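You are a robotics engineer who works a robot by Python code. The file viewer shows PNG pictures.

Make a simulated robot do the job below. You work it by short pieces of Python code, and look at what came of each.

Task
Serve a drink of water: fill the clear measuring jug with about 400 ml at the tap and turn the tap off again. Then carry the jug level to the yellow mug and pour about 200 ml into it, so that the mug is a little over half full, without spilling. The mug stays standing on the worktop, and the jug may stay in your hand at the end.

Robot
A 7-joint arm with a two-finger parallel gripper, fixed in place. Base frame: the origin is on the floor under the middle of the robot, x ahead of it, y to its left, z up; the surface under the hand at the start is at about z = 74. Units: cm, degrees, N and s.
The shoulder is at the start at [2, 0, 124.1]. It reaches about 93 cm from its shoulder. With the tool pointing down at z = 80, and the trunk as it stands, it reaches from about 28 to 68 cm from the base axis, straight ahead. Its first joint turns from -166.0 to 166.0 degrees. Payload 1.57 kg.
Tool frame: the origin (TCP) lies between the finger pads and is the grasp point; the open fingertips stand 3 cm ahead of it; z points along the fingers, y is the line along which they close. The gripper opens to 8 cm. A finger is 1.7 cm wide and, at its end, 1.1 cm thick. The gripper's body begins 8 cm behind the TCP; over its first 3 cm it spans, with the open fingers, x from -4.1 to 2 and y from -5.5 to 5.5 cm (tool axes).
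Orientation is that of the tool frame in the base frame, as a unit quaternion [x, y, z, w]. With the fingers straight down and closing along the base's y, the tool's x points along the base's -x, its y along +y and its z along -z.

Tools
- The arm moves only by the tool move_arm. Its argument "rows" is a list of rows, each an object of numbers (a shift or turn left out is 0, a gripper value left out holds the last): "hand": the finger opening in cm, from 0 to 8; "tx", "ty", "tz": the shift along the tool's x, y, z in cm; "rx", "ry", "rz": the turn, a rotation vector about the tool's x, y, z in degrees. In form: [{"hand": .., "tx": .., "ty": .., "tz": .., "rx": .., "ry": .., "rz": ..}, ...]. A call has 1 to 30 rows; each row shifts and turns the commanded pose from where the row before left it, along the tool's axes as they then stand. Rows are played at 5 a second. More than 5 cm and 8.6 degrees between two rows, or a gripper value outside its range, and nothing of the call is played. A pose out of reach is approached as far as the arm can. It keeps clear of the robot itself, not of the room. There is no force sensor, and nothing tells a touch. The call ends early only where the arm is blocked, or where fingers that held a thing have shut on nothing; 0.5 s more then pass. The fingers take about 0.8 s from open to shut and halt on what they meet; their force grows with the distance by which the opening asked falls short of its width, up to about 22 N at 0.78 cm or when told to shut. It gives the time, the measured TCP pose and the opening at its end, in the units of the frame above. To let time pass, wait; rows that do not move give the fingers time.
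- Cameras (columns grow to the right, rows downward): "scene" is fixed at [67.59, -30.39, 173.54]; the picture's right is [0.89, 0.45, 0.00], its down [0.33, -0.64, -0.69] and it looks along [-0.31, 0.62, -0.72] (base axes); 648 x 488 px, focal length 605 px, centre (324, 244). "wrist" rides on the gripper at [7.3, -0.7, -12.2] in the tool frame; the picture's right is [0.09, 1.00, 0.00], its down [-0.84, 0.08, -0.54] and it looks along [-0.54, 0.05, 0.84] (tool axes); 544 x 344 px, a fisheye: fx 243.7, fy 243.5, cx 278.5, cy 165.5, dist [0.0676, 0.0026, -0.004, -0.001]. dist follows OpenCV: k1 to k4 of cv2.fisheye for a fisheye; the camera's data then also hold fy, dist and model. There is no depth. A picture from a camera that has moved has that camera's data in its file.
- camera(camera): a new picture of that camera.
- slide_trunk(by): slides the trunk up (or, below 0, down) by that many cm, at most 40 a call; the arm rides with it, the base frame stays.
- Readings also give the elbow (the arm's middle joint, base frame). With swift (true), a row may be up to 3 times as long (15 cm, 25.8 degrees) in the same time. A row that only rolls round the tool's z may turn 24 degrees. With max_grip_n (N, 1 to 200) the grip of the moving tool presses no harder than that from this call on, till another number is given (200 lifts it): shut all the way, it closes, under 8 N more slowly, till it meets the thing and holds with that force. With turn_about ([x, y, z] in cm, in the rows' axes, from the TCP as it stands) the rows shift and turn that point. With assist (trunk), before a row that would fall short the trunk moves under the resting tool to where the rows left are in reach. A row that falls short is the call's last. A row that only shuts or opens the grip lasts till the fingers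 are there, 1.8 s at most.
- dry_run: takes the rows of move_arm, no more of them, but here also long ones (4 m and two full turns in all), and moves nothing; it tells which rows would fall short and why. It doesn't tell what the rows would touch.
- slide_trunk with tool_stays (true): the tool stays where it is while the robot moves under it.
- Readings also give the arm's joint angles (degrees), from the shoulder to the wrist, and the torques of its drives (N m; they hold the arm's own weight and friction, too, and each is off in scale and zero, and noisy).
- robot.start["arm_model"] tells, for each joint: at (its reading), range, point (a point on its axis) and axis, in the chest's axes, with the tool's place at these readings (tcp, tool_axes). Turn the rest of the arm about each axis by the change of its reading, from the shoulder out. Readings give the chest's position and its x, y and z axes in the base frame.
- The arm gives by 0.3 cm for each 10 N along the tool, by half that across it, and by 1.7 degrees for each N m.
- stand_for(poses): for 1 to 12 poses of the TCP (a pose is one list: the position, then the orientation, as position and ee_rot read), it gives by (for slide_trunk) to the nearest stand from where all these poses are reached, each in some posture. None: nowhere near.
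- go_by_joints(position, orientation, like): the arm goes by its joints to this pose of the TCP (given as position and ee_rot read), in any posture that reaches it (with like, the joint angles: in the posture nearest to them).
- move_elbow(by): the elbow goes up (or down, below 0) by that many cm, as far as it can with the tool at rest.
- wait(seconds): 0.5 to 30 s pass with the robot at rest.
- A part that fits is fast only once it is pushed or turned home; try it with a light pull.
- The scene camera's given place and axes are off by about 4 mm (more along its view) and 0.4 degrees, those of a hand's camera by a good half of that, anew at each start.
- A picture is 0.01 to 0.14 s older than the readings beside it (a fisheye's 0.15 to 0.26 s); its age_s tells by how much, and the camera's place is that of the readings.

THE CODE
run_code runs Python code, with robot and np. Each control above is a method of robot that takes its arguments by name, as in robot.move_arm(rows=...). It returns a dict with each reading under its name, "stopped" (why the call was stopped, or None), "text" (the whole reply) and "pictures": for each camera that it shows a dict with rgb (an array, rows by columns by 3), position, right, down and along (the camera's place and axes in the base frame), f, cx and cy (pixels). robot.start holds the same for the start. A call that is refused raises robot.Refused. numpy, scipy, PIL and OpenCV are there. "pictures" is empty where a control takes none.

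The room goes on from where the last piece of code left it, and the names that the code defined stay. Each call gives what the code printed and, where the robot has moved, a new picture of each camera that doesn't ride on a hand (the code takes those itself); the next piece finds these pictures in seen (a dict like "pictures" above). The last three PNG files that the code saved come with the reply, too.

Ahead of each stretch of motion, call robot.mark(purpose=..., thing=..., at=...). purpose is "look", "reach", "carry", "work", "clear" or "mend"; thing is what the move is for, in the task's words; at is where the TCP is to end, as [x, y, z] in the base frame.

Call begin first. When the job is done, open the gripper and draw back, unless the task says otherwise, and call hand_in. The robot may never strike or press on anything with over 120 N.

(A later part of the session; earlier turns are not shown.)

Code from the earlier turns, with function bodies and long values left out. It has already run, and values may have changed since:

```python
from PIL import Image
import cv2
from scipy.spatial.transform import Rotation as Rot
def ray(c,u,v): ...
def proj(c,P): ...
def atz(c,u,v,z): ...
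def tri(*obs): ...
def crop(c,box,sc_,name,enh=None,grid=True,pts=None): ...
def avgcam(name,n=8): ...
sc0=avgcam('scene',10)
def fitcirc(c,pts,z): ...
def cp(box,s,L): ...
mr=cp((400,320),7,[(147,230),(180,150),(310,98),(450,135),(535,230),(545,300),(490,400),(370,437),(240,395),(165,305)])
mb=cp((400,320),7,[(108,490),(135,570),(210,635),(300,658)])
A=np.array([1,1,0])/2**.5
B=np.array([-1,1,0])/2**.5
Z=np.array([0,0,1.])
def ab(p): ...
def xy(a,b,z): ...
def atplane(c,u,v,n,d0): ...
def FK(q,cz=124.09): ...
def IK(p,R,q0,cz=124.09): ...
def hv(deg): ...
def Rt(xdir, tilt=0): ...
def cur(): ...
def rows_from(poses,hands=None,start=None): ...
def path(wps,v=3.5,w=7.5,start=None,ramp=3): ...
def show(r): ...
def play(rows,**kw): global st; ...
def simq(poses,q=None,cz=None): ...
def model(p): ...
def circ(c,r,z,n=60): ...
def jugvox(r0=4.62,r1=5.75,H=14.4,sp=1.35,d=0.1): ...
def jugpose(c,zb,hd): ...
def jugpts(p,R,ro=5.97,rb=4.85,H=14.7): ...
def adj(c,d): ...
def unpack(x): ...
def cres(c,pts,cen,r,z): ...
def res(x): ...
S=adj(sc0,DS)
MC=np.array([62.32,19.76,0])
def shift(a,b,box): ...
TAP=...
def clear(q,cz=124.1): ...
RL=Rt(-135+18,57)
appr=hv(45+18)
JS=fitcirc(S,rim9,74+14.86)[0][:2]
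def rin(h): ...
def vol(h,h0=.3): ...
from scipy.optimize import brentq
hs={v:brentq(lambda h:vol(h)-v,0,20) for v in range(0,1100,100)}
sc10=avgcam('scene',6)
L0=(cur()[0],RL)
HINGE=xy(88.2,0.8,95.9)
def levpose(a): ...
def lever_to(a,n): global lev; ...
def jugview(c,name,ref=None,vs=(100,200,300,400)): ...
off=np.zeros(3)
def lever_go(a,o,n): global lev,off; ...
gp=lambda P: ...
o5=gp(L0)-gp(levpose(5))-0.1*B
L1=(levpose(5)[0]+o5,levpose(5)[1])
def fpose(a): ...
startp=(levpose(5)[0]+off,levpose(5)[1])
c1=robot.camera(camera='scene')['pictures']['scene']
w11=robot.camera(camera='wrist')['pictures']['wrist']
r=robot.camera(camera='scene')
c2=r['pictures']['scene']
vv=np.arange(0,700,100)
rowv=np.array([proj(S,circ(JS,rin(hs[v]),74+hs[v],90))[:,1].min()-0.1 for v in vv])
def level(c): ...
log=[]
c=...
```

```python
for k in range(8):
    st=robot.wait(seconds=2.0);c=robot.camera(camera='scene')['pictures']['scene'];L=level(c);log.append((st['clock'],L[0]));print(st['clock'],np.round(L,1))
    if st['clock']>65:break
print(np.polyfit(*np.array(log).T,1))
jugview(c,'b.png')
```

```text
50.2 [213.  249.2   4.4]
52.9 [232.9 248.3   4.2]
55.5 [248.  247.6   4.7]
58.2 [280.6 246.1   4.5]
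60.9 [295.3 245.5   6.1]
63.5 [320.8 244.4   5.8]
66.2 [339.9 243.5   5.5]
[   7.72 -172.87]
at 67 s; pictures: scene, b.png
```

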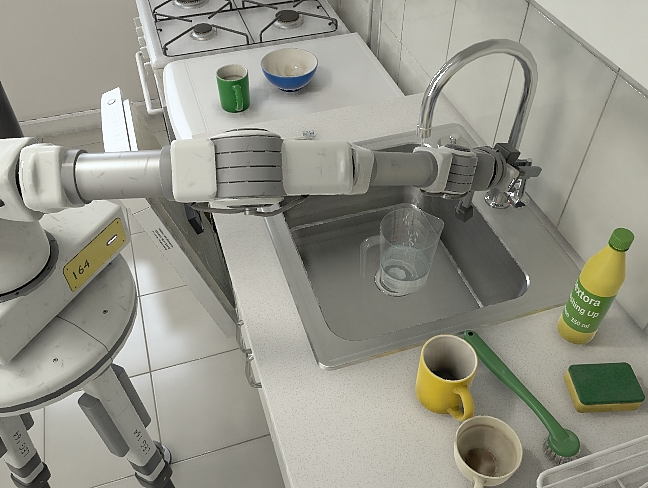

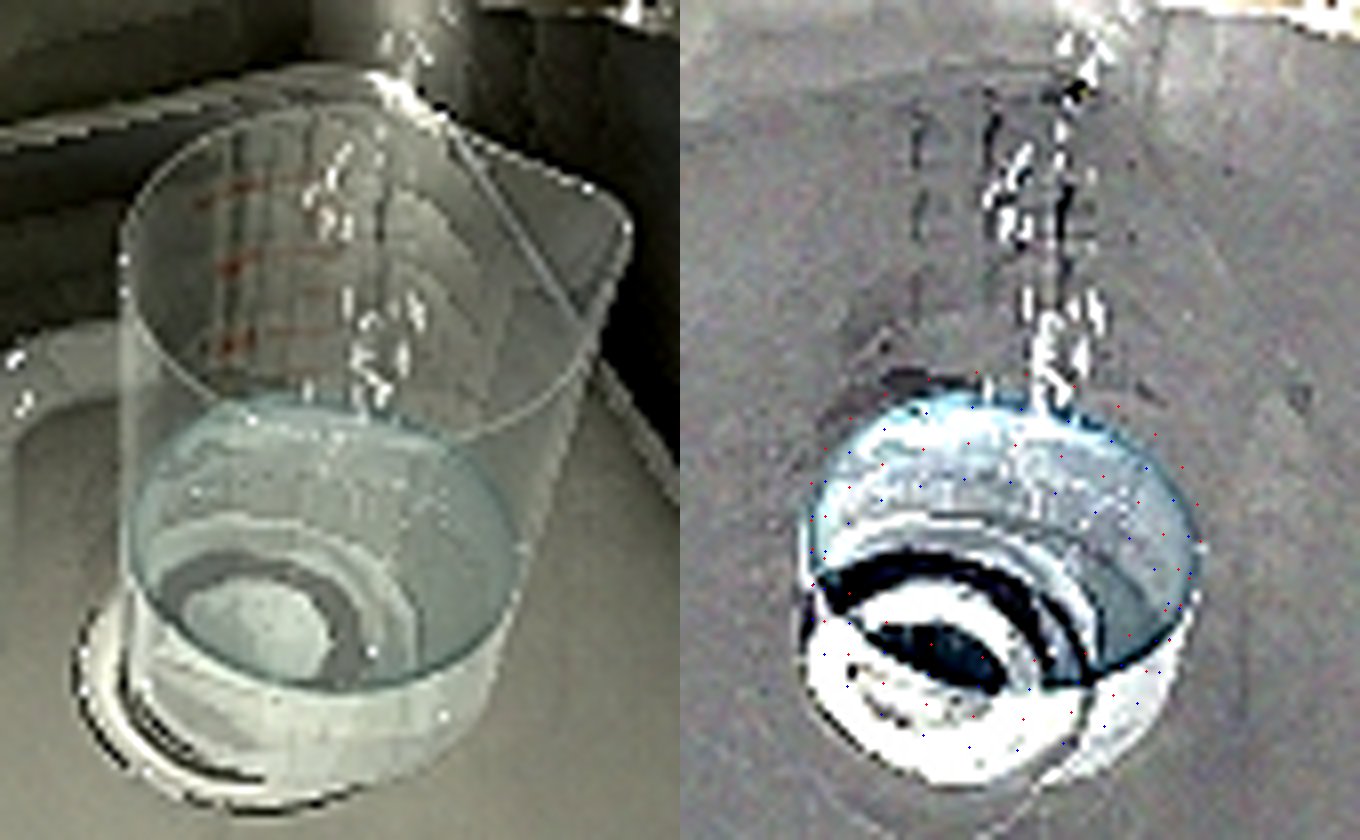

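```python
rowsC=rows_from([fpose(3.2),fpose(0.4),fpose(-1.8)],start=fpose(6))
st=robot.wait(seconds=0.5);t=st['clock'];print(t)
if 76.3-t-0.4>=0.5: st=robot.wait(seconds=76.3-t-0.4)
print(st['clock'])
robot.mark(purpose='work',thing='tap',at=fpose(0)[0].tolist())
play(rowsC);fa=-1.8
print('tcp',ab(cur()[0])-ab(L0[0]))
st=robot.wait(seconds=1.0)
c3=avgcam('scene',2);w12=robot.camera(camera='wrist')['pictures']['wrist']
print(level(c3))
crop(w12,(200,0,420,220),4,'a.png');jugview(c3,'b.png',vs=(300,400,500))
```

```text
71.3
76.1
{'clock': 77.2, 'position': [62.31, 60.75, 105.39], 'ee_rot': [-0.443, 0.76, 0.279, 0.383], 'finger_gap': 1.2, 'joint angles': [-32.0, 79.8, 26.1, 35.5, 22.8, 20.0, -53.3], 'joint torques': [-0.85, -31.35, 4.52, -7.64, 0.42, -0.39, 0.17], 'elbow': [31.63, 20.43, 127.44], 'chest position': [-0.06, 0.0, 123.98], 'stopped': None}
tcp [-0.05  0.04  0.03]
(418.01220512337966, np.float64(240.14516136174566), np.float64(5.75))
at 78 s; pictures: scene, a.png, b.png
```

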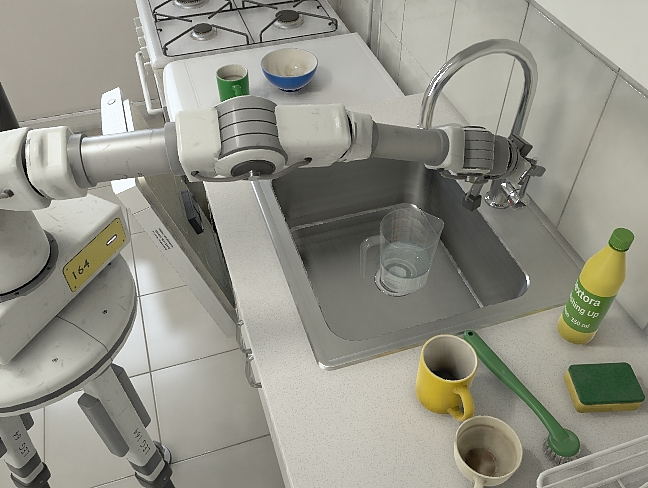

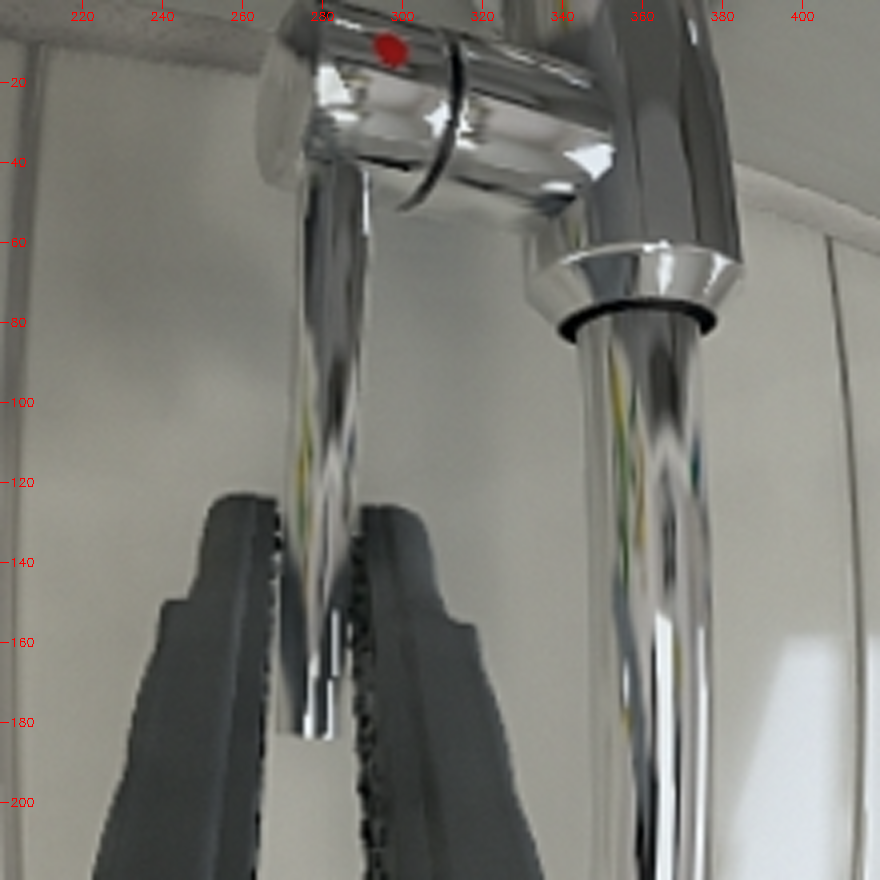

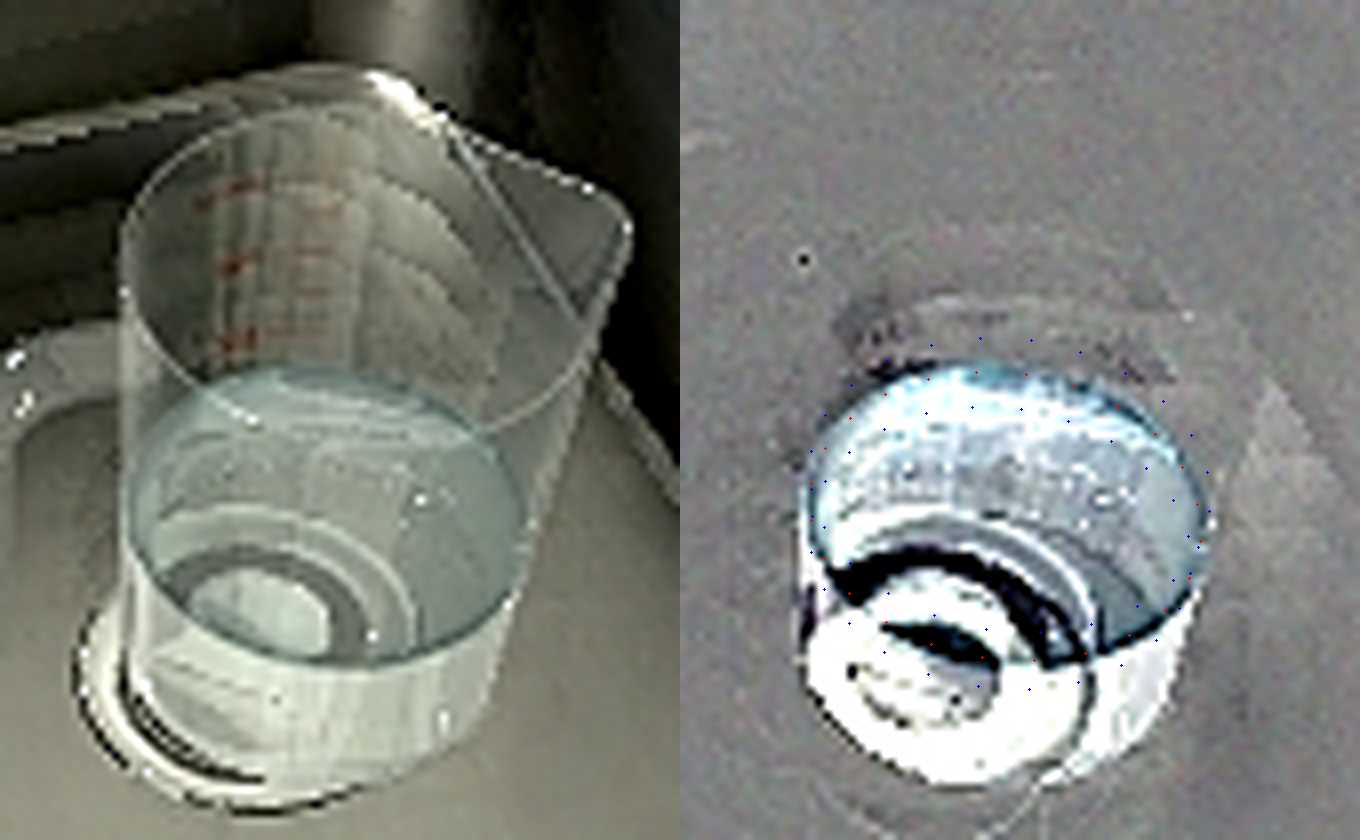

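```python
RGp=np.array([37.68,46.55,83.4])
p,R=cur()
wp=[(p-appr*5.5+Z*0.2,RL),(xy(61,-2.5,101.5),Rt(-126,25)),(RGp+Z*9-A*2.2,Rt(-135,2)),(RGp,Rt(-135))]
pp=path(wp,v=3.3,w=7.5)
rows=rows_from(pp,hands=[3.4]*5+[5.0]*(len(pp)-5))
print(robot.dry_run(rows=rows)['text'],min(clear(q) for q,e in simq(pp)))
robot.mark(purpose='clear',thing='tap',at=wp[0][0].tolist())
play([{'hand':3.4}],max_grip_n=200)
robot.mark(purpose='reach',thing='clear measuring jug',at=RGp.tolist())
play(rows_from(pp,hands=[3.4]*5+[5.0]*(len(pp)-5)))
sc11=avgcam('scene',6);w13=avgcam('wrist',3)
print(level(sc11),'lever shift',shift(sc0,sc11,(524,152,542,180)))
crop(w13,(180,100,380,270),6,'a.png',enh=(30,220))
crop(sc11,(340,100,560,310),5,'b.png')
```

```text
every row is in reach 9.6
{'clock': 78.8, 'position': [62.37, 60.92, 105.29], 'ee_rot': [-0.441, 0.76, 0.284, 0.384], 'finger_gap': 3.38, 'joint angles': [-32.1, 80.3, 26.4, 34.6, 22.9, 20.2, -53.3], 'joint torques': [-0.37, -32.12, 3.23, -7.52, 0.24, -0.27, 0.07], 'elbow': [31.76, 20.25, 126.91], 'chest position': [-0.03, 0.01, 123.98], 'stopped': None}
{'clock': 82.9, 'position': [37.87, 46.75, 83.33], 'ee_rot': [-0.382, 0.924, -0.002, 0.0], 'finger_gap': 4.97, 'joint angles': [-64.8, 76.4, -21.9, 68.5, 33.0, 41.4, -11.5], 'joint torques': [-0.25, -28.99, -2.44, -4.36, 0.07, -0.08, -0.04], 'elbow': [18.62, 31.81, 129.59], 'chest position': [-0.03, 0.01, 123.95], 'stopped': None}
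(405.2658146123602, np.float64(240.68749999982813), np.float64(4.75)) lever shift (array([-0.08,  0.01], dtype=float32), 0.98)
at 83 s; pictures: scene, a.png, b.png
```

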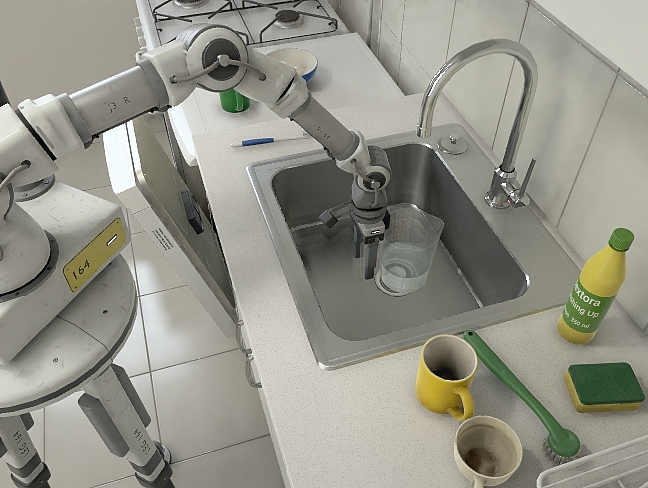

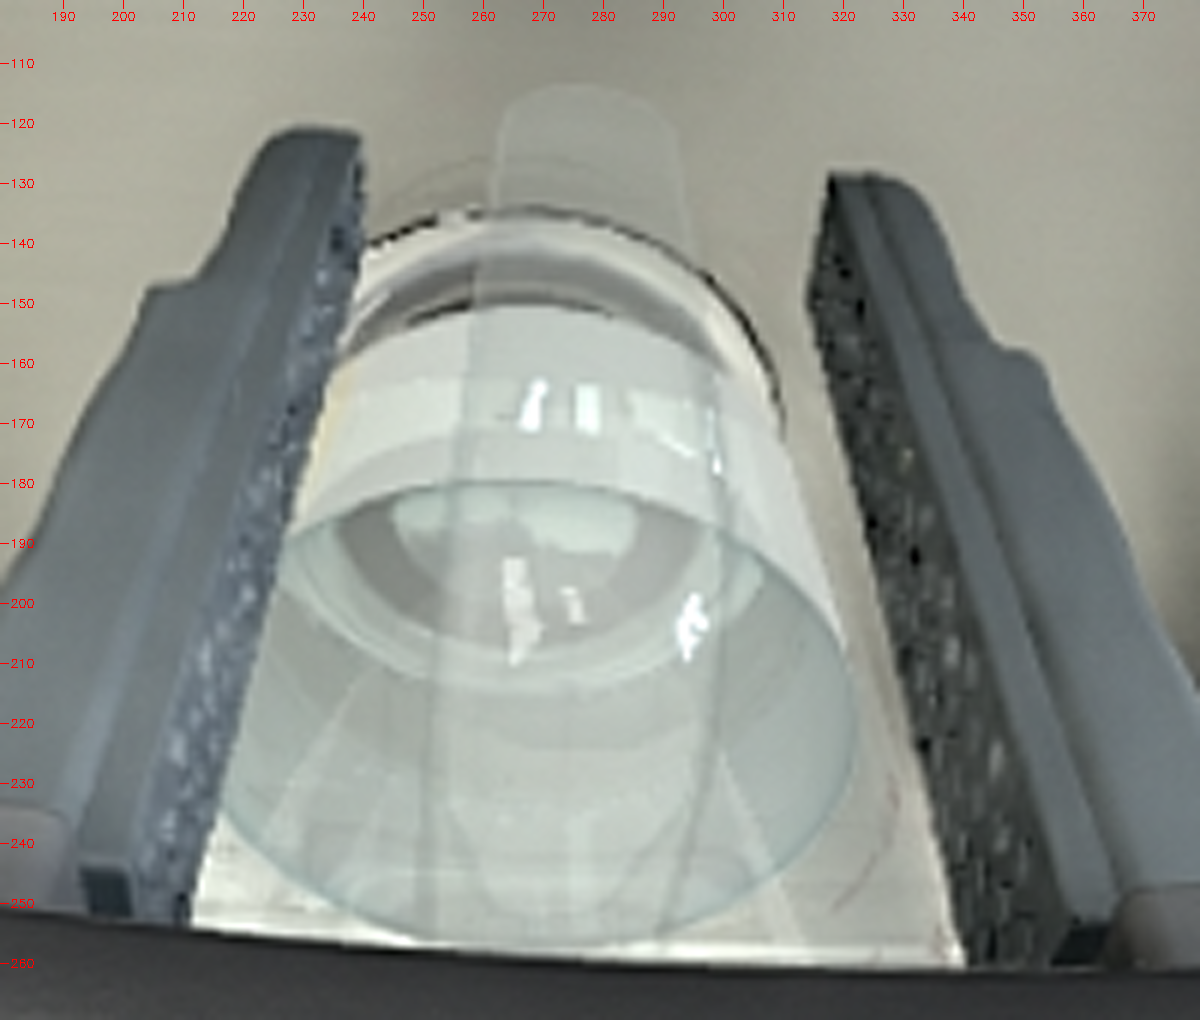

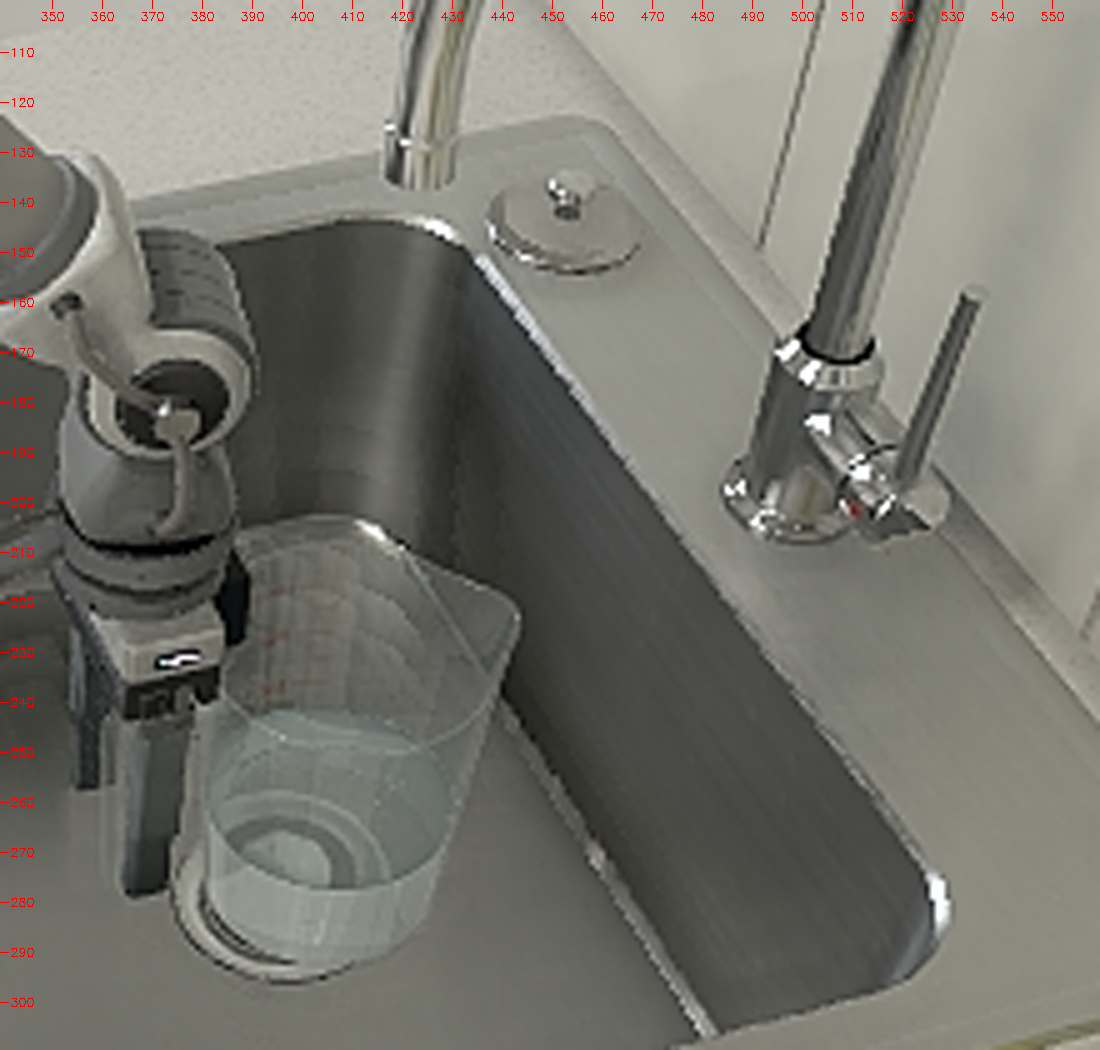

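```python
play([{'hand':0},{}],max_grip_n=200)
w14=avgcam('wrist',3);sc14=avgcam('scene',3);Gp2,GR2=cur()
RH=9.3;GZ=9.35
SD=-65
LIP=np.array([-(RH+7.25),0,GZ-14.86])
def pourpose(d,z,t,sd=None):
    sd=SD if sd is None else sd
    R=Rt(sd+180,-t);return (MC-d*hv(sd)+Z*z-R.apply(LIP),R)
robot.mark(purpose='carry',thing='clear measuring jug',at=pourpose(6.5,110.5,0)[0].tolist())
play(rows_from(path([jugpose(xy(68.3,5.4,0),79.5,-135)],v=1.6,ramp=3)))
w15=avgcam('wrist',3);sc15=avgcam('scene',3)
crop(w14,(220,100,340,270),6,'a.png',enh=(30,220));crop(w15,(220,100,340,270),6,'c.png',enh=(30,220))
crop(sc15,(340,170,460,300),8,'b.png',enh=(30,160),pts=proj(S,jugpts(*cur(),H=14.86)))
```

```text
{'clock': 83.9, 'position': [37.88, 46.76, 83.34], 'ee_rot': [-0.38, 0.925, 0.001, -0.001], 'finger_gap': 2.2, 'joint angles': [-64.6, 76.3, -21.7, 68.5, 33.1, 41.3, -11.6], 'joint torques': [-0.27, -28.88, -2.57, -5.37, 0.03, 0.2, -0.03], 'elbow': [18.4, 31.97, 129.32], 'chest position': [-0.03, 0.01, 123.95], 'stopped': None}
{'clock': 85.5, 'position': [37.66, 45.28, 89.04], 'ee_rot': [-0.385, 0.923, -0.004, -0.004], 'finger_gap': 2.2, 'joint angles': [-65.3, 67.6, -22.3, 76.5, 31.1, 42.4, -13.1], 'joint torques': [-0.68, -32.55, -4.03, -6.81, 0.08, -0.25, 0.07], 'elbow': [17.51, 30.73, 134.94], 'chest position': [-0.1, 0.07, 124.13], 'stopped': None}
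at 86 s; pictures: scene, a.png, c.png, b.png
```

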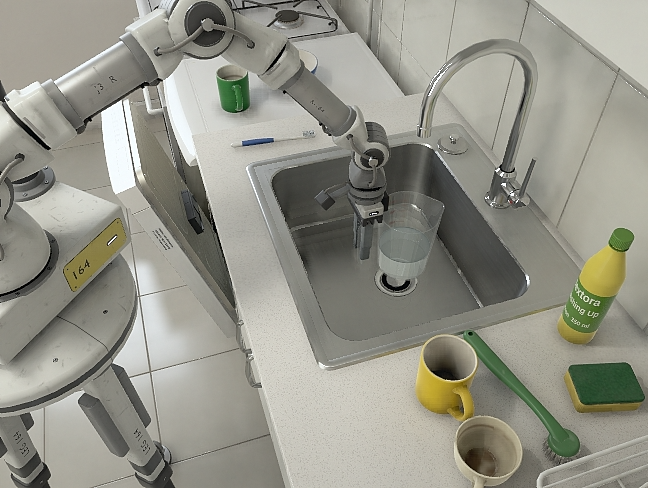

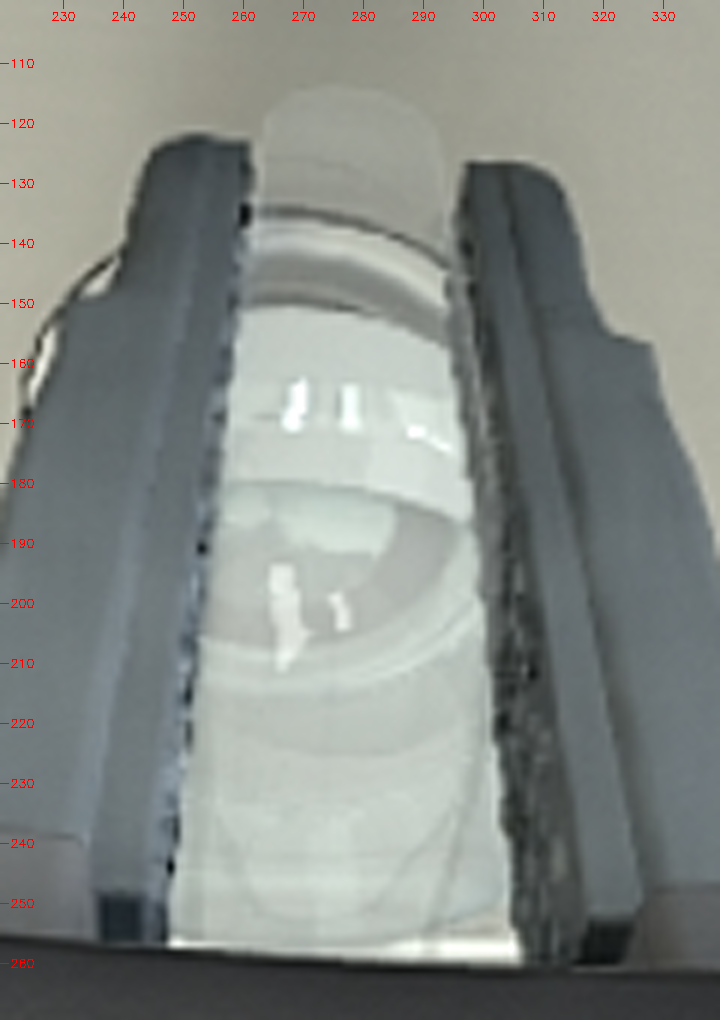

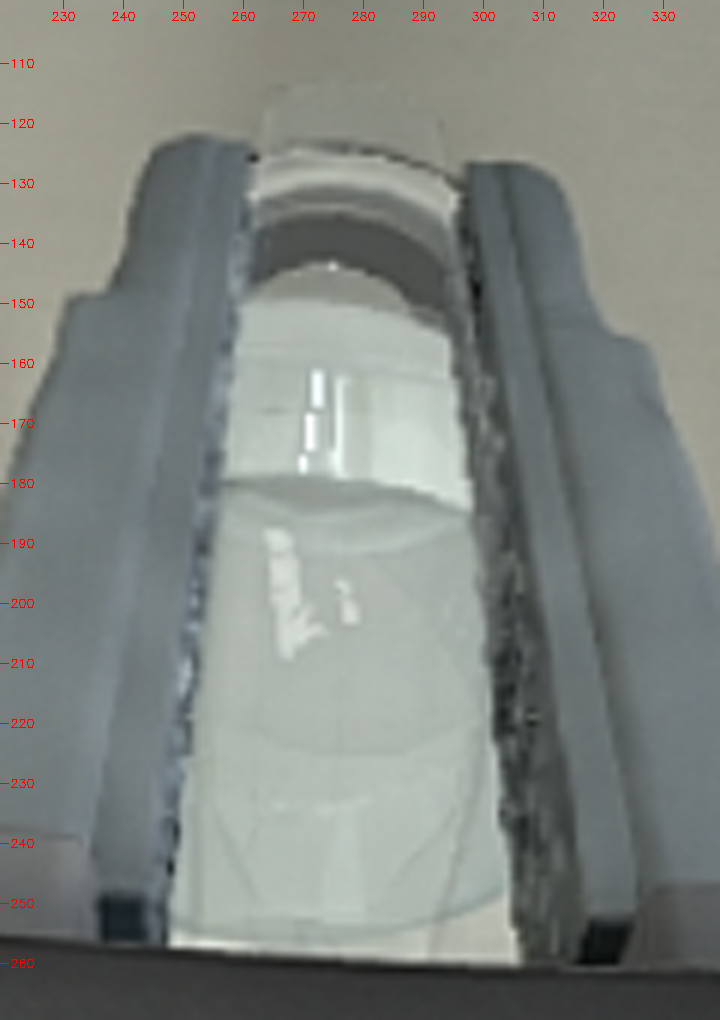

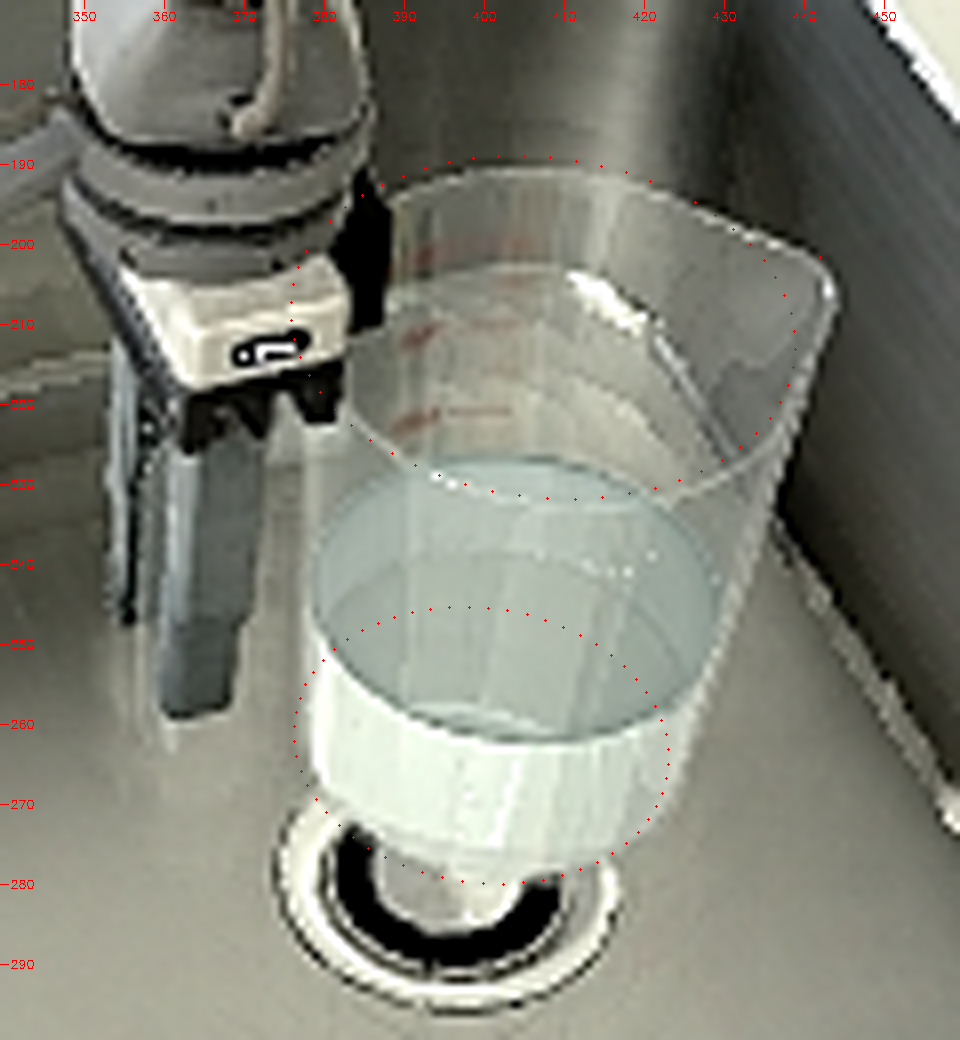

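```python
im=np.ascontiguousarray(sc15['rgb'].astype(np.uint8));outs=[]
for sd in (-50,-58,-66):
    wp=[jugpose(xy(66,2,0),88,-143),jugpose(xy(62.5,-5,0),95.5,-175),pourpose(7,111,0,sd)]
    pp=path(wp,v=2.2,w=5.5,ramp=4)
    tp=path([pourpose(4.5,108,20,sd),pourpose(2.2,104.8,40,sd),pourpose(1.4,103.3,50,sd),pourpose(1.4,103,66,sd)],start=pp[-1],v=1.8,w=3.5)
    o=simq(pp+tp);q=o[-1][0]
    print(sd,len(pp),len(tp),max(e for _,e in o).round(2),o[len(pp)-1][0].round(0),q.round(0),min(clear(q_) for q_,e in o),min(np.linalg.norm(TAP-(p+R.apply([8.5,0,-13])),axis=1).min() for p,R in pp+tp).round(1))
    P,R,J=FK(q);I=im.copy()
    for c,r_ in [(x,4.5) for x in np.linspace(J[4],J[5],12)]+[(x,4.2) for x in np.linspace(J[5],P+R.apply([0,0,-10]),6)]+[(P+R.apply([-1.5,y,-9.5]),2.5) for y in (-3.5,3.5)]:
        u=proj(S,c)[0];cv2.circle(I,(int(u[0]),int(u[1])),int(r_*605/((c-S['position'])@S['along'])),(0,0,255),1)
    for u in proj(S,np.vstack([jugpts(P,R,H=14.86),circ(MC,3.5,96.8)])):cv2.circle(I,(int(u[0]),int(u[1])),0,(255,0,0),-1)
    outs.append(cv2.resize(I[170:430,340:560],None,fx=2,fy=2,interpolation=cv2.INTER_CUBIC))
Image.fromarray(np.hstack(outs)).save('a.png')
```

```text
-50 23 21 0.0 [-67.  59. -47.  77.  45.  64.  63.] [-21.  67. -21.  49.  72. 110.  52.] 9.0 8.9
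-58 25 21 0.0 [-63.  63. -48.  66.  46.  68.  74.] [-21.  65. -21.  53.  76. 104.  54.] 9.0 5.8
-66 26 21 0.0 [-58.  68. -49.  54.  47.  74.  85.] [-22.  63. -22.  58.  80.  98.  56.] 9.0 4.7
at 86 s; pictures: a.png
```

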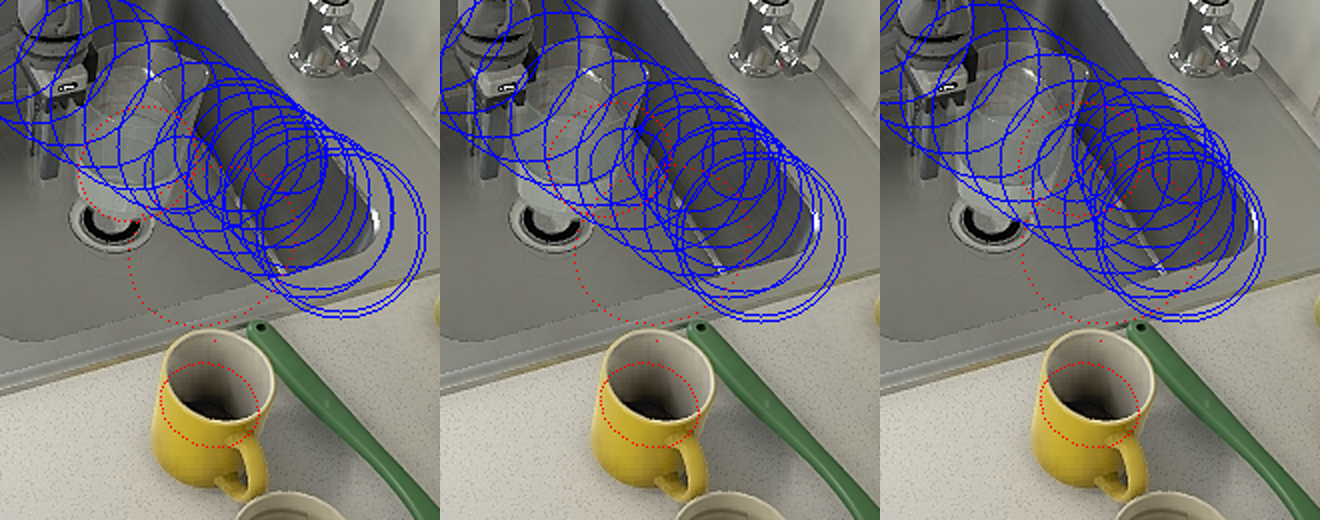

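```python
SD=-52
wp=[jugpose(xy(65.5,1.5,0),88,-143),jugpose(xy(61.5,-6,0),95.5,-175),pourpose(6.5,111,0)]
pp=path(wp,v=2.2,w=5.5,ramp=4)
rows=rows_from(pp);d=robot.dry_run(rows=rows)['text'];print(len(rows),d)
C=np.array([ab(p+R.apply([-RH,0,GZ])) for p,R in pp]);T=np.array([ab(p) for p,R in pp])
cc=min(np.linalg.norm(TAP-(p+R.apply([8.5,0,-13])),axis=1).min() for p,R in pp)
print(cc,T[:,0].min(),C[C[:,2]<94][:,1].min())
assert 'every row' in d and cc>7.5 and T[:,0].min()>50 and C[C[:,2]<94][:,1].min()>-6
robot.mark(purpose='carry',thing='clear measuring jug',at=pp[-1][0].tolist())
play(rows)
w16=avgcam('wrist',2);sc16=avgcam('scene',3)
print('mug shift',shift(sc0,sc16,(412,350,480,418)))
crop(w16,(0,0,544,344),2,'w.png',grid=False)
```

```text
24 every row is in reach
8.304389663434748 54.38627205015675 -2.9633810152028572
{'clock': 90.9, 'position': [48.22, 37.99, 105.61], 'ee_rot': [0.439, 0.898, 0.005, 0.001], 'finger_gap': 2.2, 'joint angles': [-65.8, 59.5, -48.2, 74.9, 45.4, 64.4, 65.2], 'joint torques': [0.24, -29.62, -8.1, -7.05, -0.32, -0.12, 0.01], 'elbow': [17.48, 28.14, 140.33], 'chest position': [-0.1, 0.07, 124.09], 'stopped': None}
mug shift (array([-0.01,  0.02], dtype=float32), 1.0)
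at 91 s; pictures: scene, w.png
```

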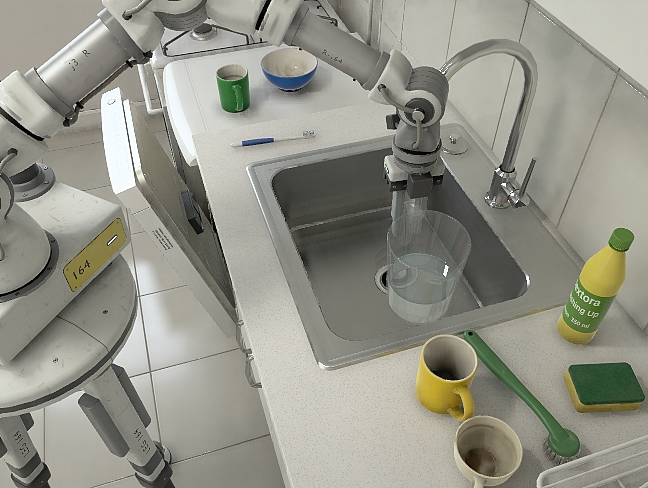

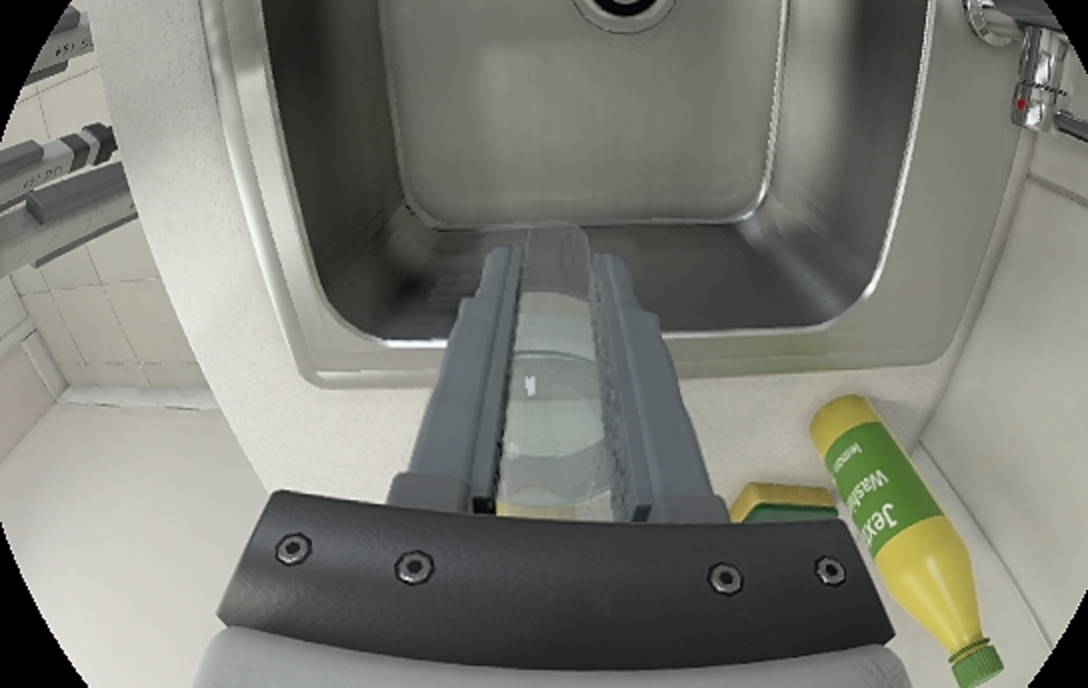

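```python
o=[]
for c in (w14,w15,w16):
    crop(c,(235,100,325,270),5,'t.png',enh=(30,220));o.append(np.array(Image.open('t.png')))
Image.fromarray(np.hstack(o)).save('a.png')
crop(sc16,(370,170,490,340),7,'b.png',enh=(30,170),pts=proj(S,jugpts(*cur(),H=14.86)))
import os;os.remove('t.png')
```

```text
at 91 s; pictures: a.png, b.png
```

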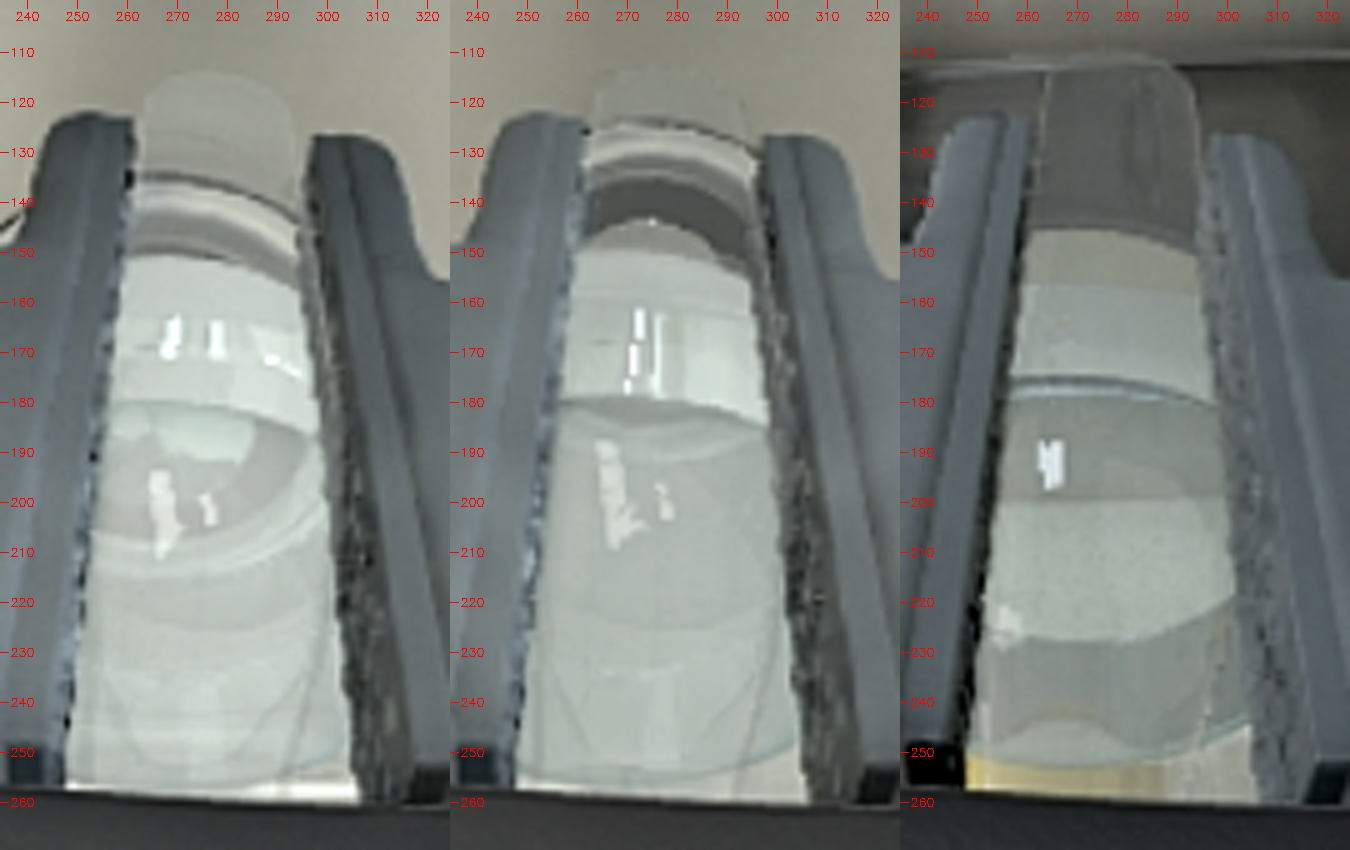

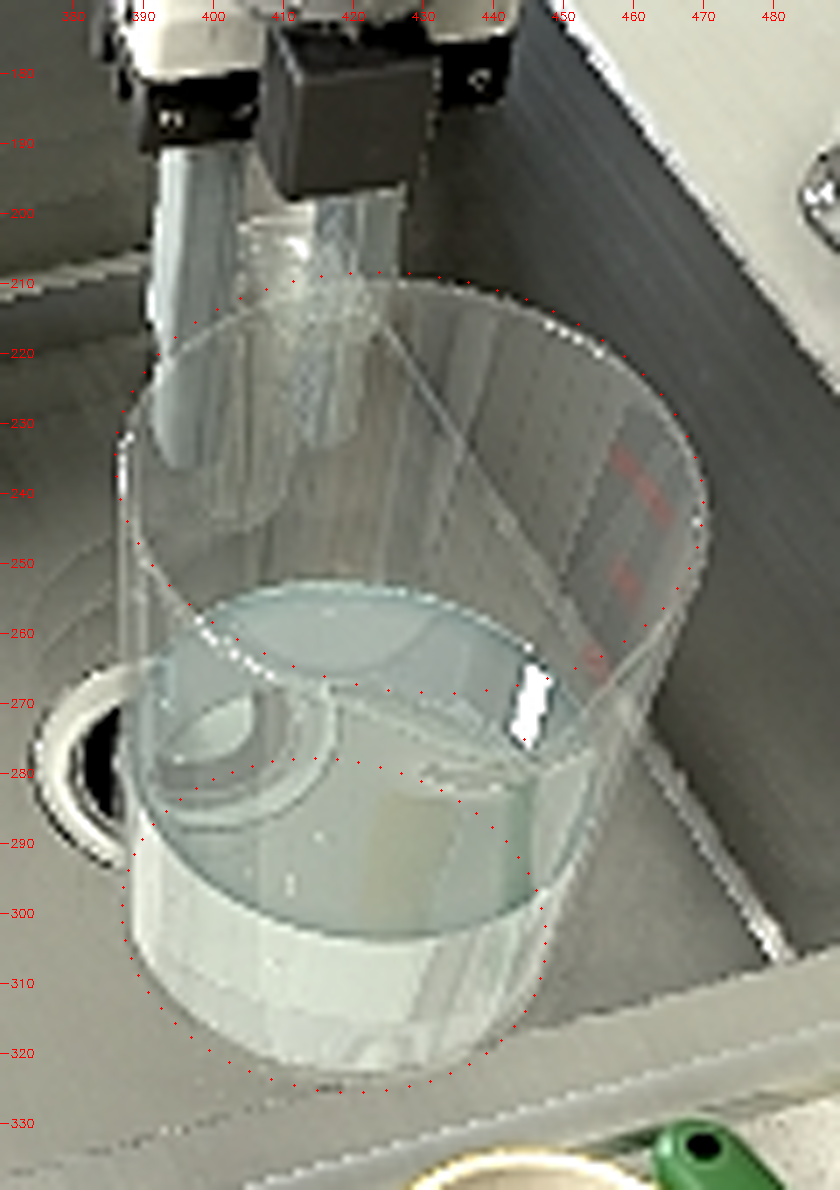

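```python
SAG=3.6;PIV=np.array([0,0,-.5])
def inhand(P,sag=None):
    return PIV+Rot.from_rotvec([0,np.radians(SAG if sag is None else sag),0]).apply(np.array(P)-PIV)
print(inhand(LIP),LIP)
assert inhand(LIP)[2]>LIP[2]
def pourpose(d,z,t,lat=0):
    R=Rt(SD+180,-(t-SAG));return (MC-d*hv(SD)+lat*hv(SD+90)+Z*z-R.apply(inhand(LIP)),R)
def jugpts2(p,R,sag=None):
    return p+R.apply(inhand(np.vstack([circ([-RH,0],5.98,GZ-14.86),circ([-RH,0],4.84,GZ),[LIP]]),sag))
tp=path([pourpose(4.4,107.8,22),pourpose(1.7,104.0,45)],v=1.9,w=3.5,ramp=4)
rows=rows_from(tp);d=robot.dry_run(rows=rows+rows_from([pourpose(1.3,103,70)],start=tp[-1]))['text'];print(len(rows),d)
assert 'every row' in d
robot.mark(purpose='work',thing='clear measuring jug',at=pourpose(1.3,103,64)[0].tolist())
play(rows)
w17=avgcam('wrist',2);sc17=avgcam('scene',3)
print('mug shift',shift(sc0,sc17,(412,380,480,418)))
crop(w17,(235,100,325,270),6,'a.png',enh=(30,220))
crop(sc17,(380,230,510,400),7,'b.png',pts=proj(S,jugpts2(*cur())))
```

```text
[-16.83   0.    -4.46] [-16.55   0.    -5.51]
15 every row is in reach
{'clock': 94.4, 'position': [51.61, 33.19, 111.59], 'ee_rot': [0.41, 0.841, 0.153, -0.317], 'finger_gap': 2.21, 'joint angles': [-36.4, 58.4, -32.2, 64.7, 63.2, 90.8, 48.8], 'joint torques': [-0.02, -32.12, -2.9, -8.22, 0.81, 0.64, 0.03], 'elbow': [29.19, 17.66, 140.41], 'chest position': [-0.04, 0.01, 124.0], 'stopped': None}
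mug shift (array([ 0.  , -0.03], dtype=float32), 0.99)
at 95 s; pictures: scene, a.png, b.png
```

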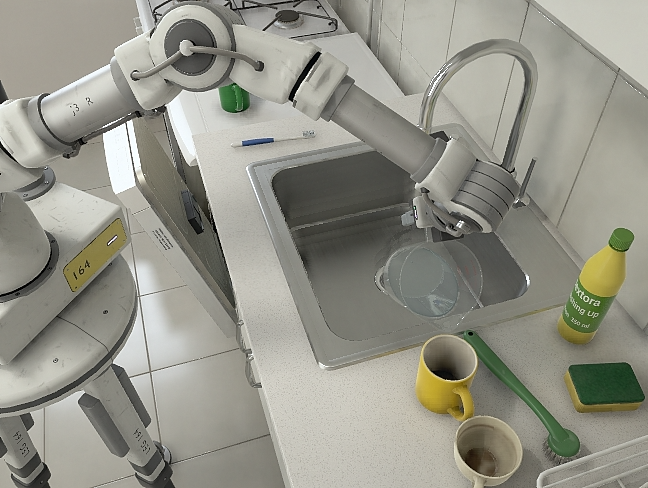

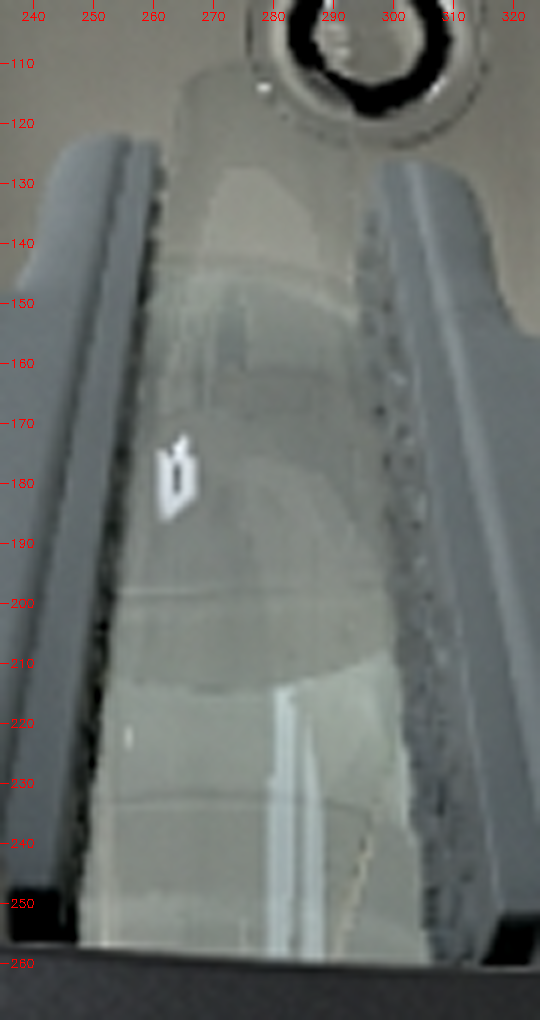

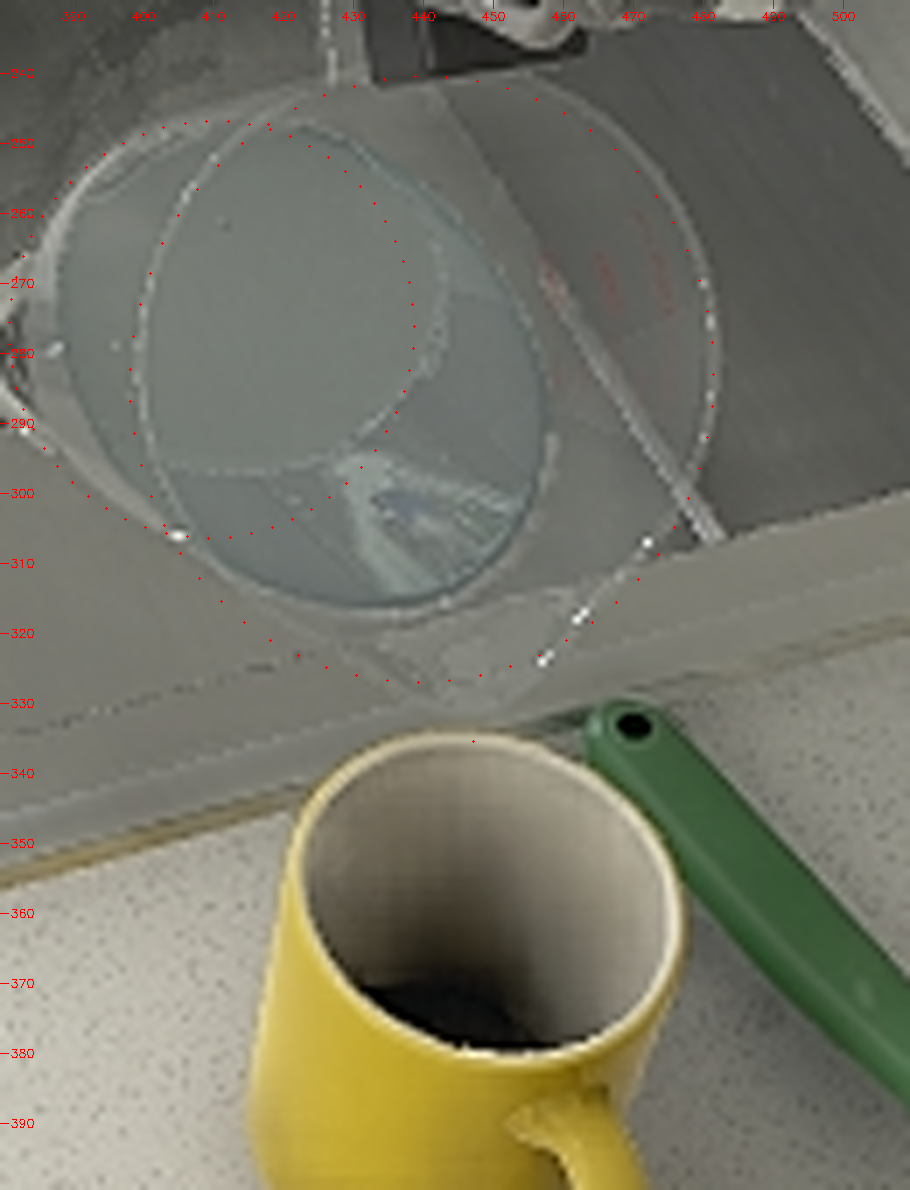

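```python
sc17=avgcam('scene',6)
mi=cp((400,320),7,[(163,235),(195,155),(310,113),(440,145),(520,235),(527,300),(478,392),(370,423),(245,385),(178,305)])
print('inner rim',fitcirc(S,mi,100.8),'outer',fitcirc(S,mr,100.8),'base',fitcirc(S,mb,91.4))
for r_ in (3.2,3.4,3.55):
    f=lambda z:proj(S,circ(MC,r_,z,120))[:,1].min()-368.5
    print(r_,'bottom z',brentq(f,88,98))
RM=3.55;ZB=91.65
for v in (50,100,150,200,250,300): 
    z=ZB+v/(np.pi*RM**2)+.08;u=proj(S,circ(MC,RM,z,120));print(v,round(z,2),u[u[:,1].argmin()])
print('capacity',np.pi*RM**2*(100.86-ZB))
crop(sc17,(405,305,490,420),10,'a.png',pts=proj(S,np.vstack([circ(MC,3.94,100.8),circ(MC,3.94,91.6),circ(MC,RM,ZB)])))
crop(sc17,(415,300,480,345),16,'b.png',enh=(95,160))
```

```text
inner rim (array([62.32, 19.76,  3.66]), np.float64(0.07792708387422254)) outer (array([62.32, 19.81,  3.97]), np.float64(0.07971574339024778)) base (array([62.3 , 19.79,  3.72]), np.float64(0.00396290759618978))
3.2 bottom z 92.64596030598327
3.4 bottom z 92.32436561285537
3.55 bottom z 92.08316959300943
50 92.99 [437.47 365.31]
100 94.26 [438.59 360.81]
150 95.52 [439.74 356.22]
200 96.78 [440.91 351.54]
250 98.04 [442.1  346.76]
300 99.31 [443.32 341.88]
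capacity 364.6415962493298
at 95 s; pictures: a.png, b.png
```

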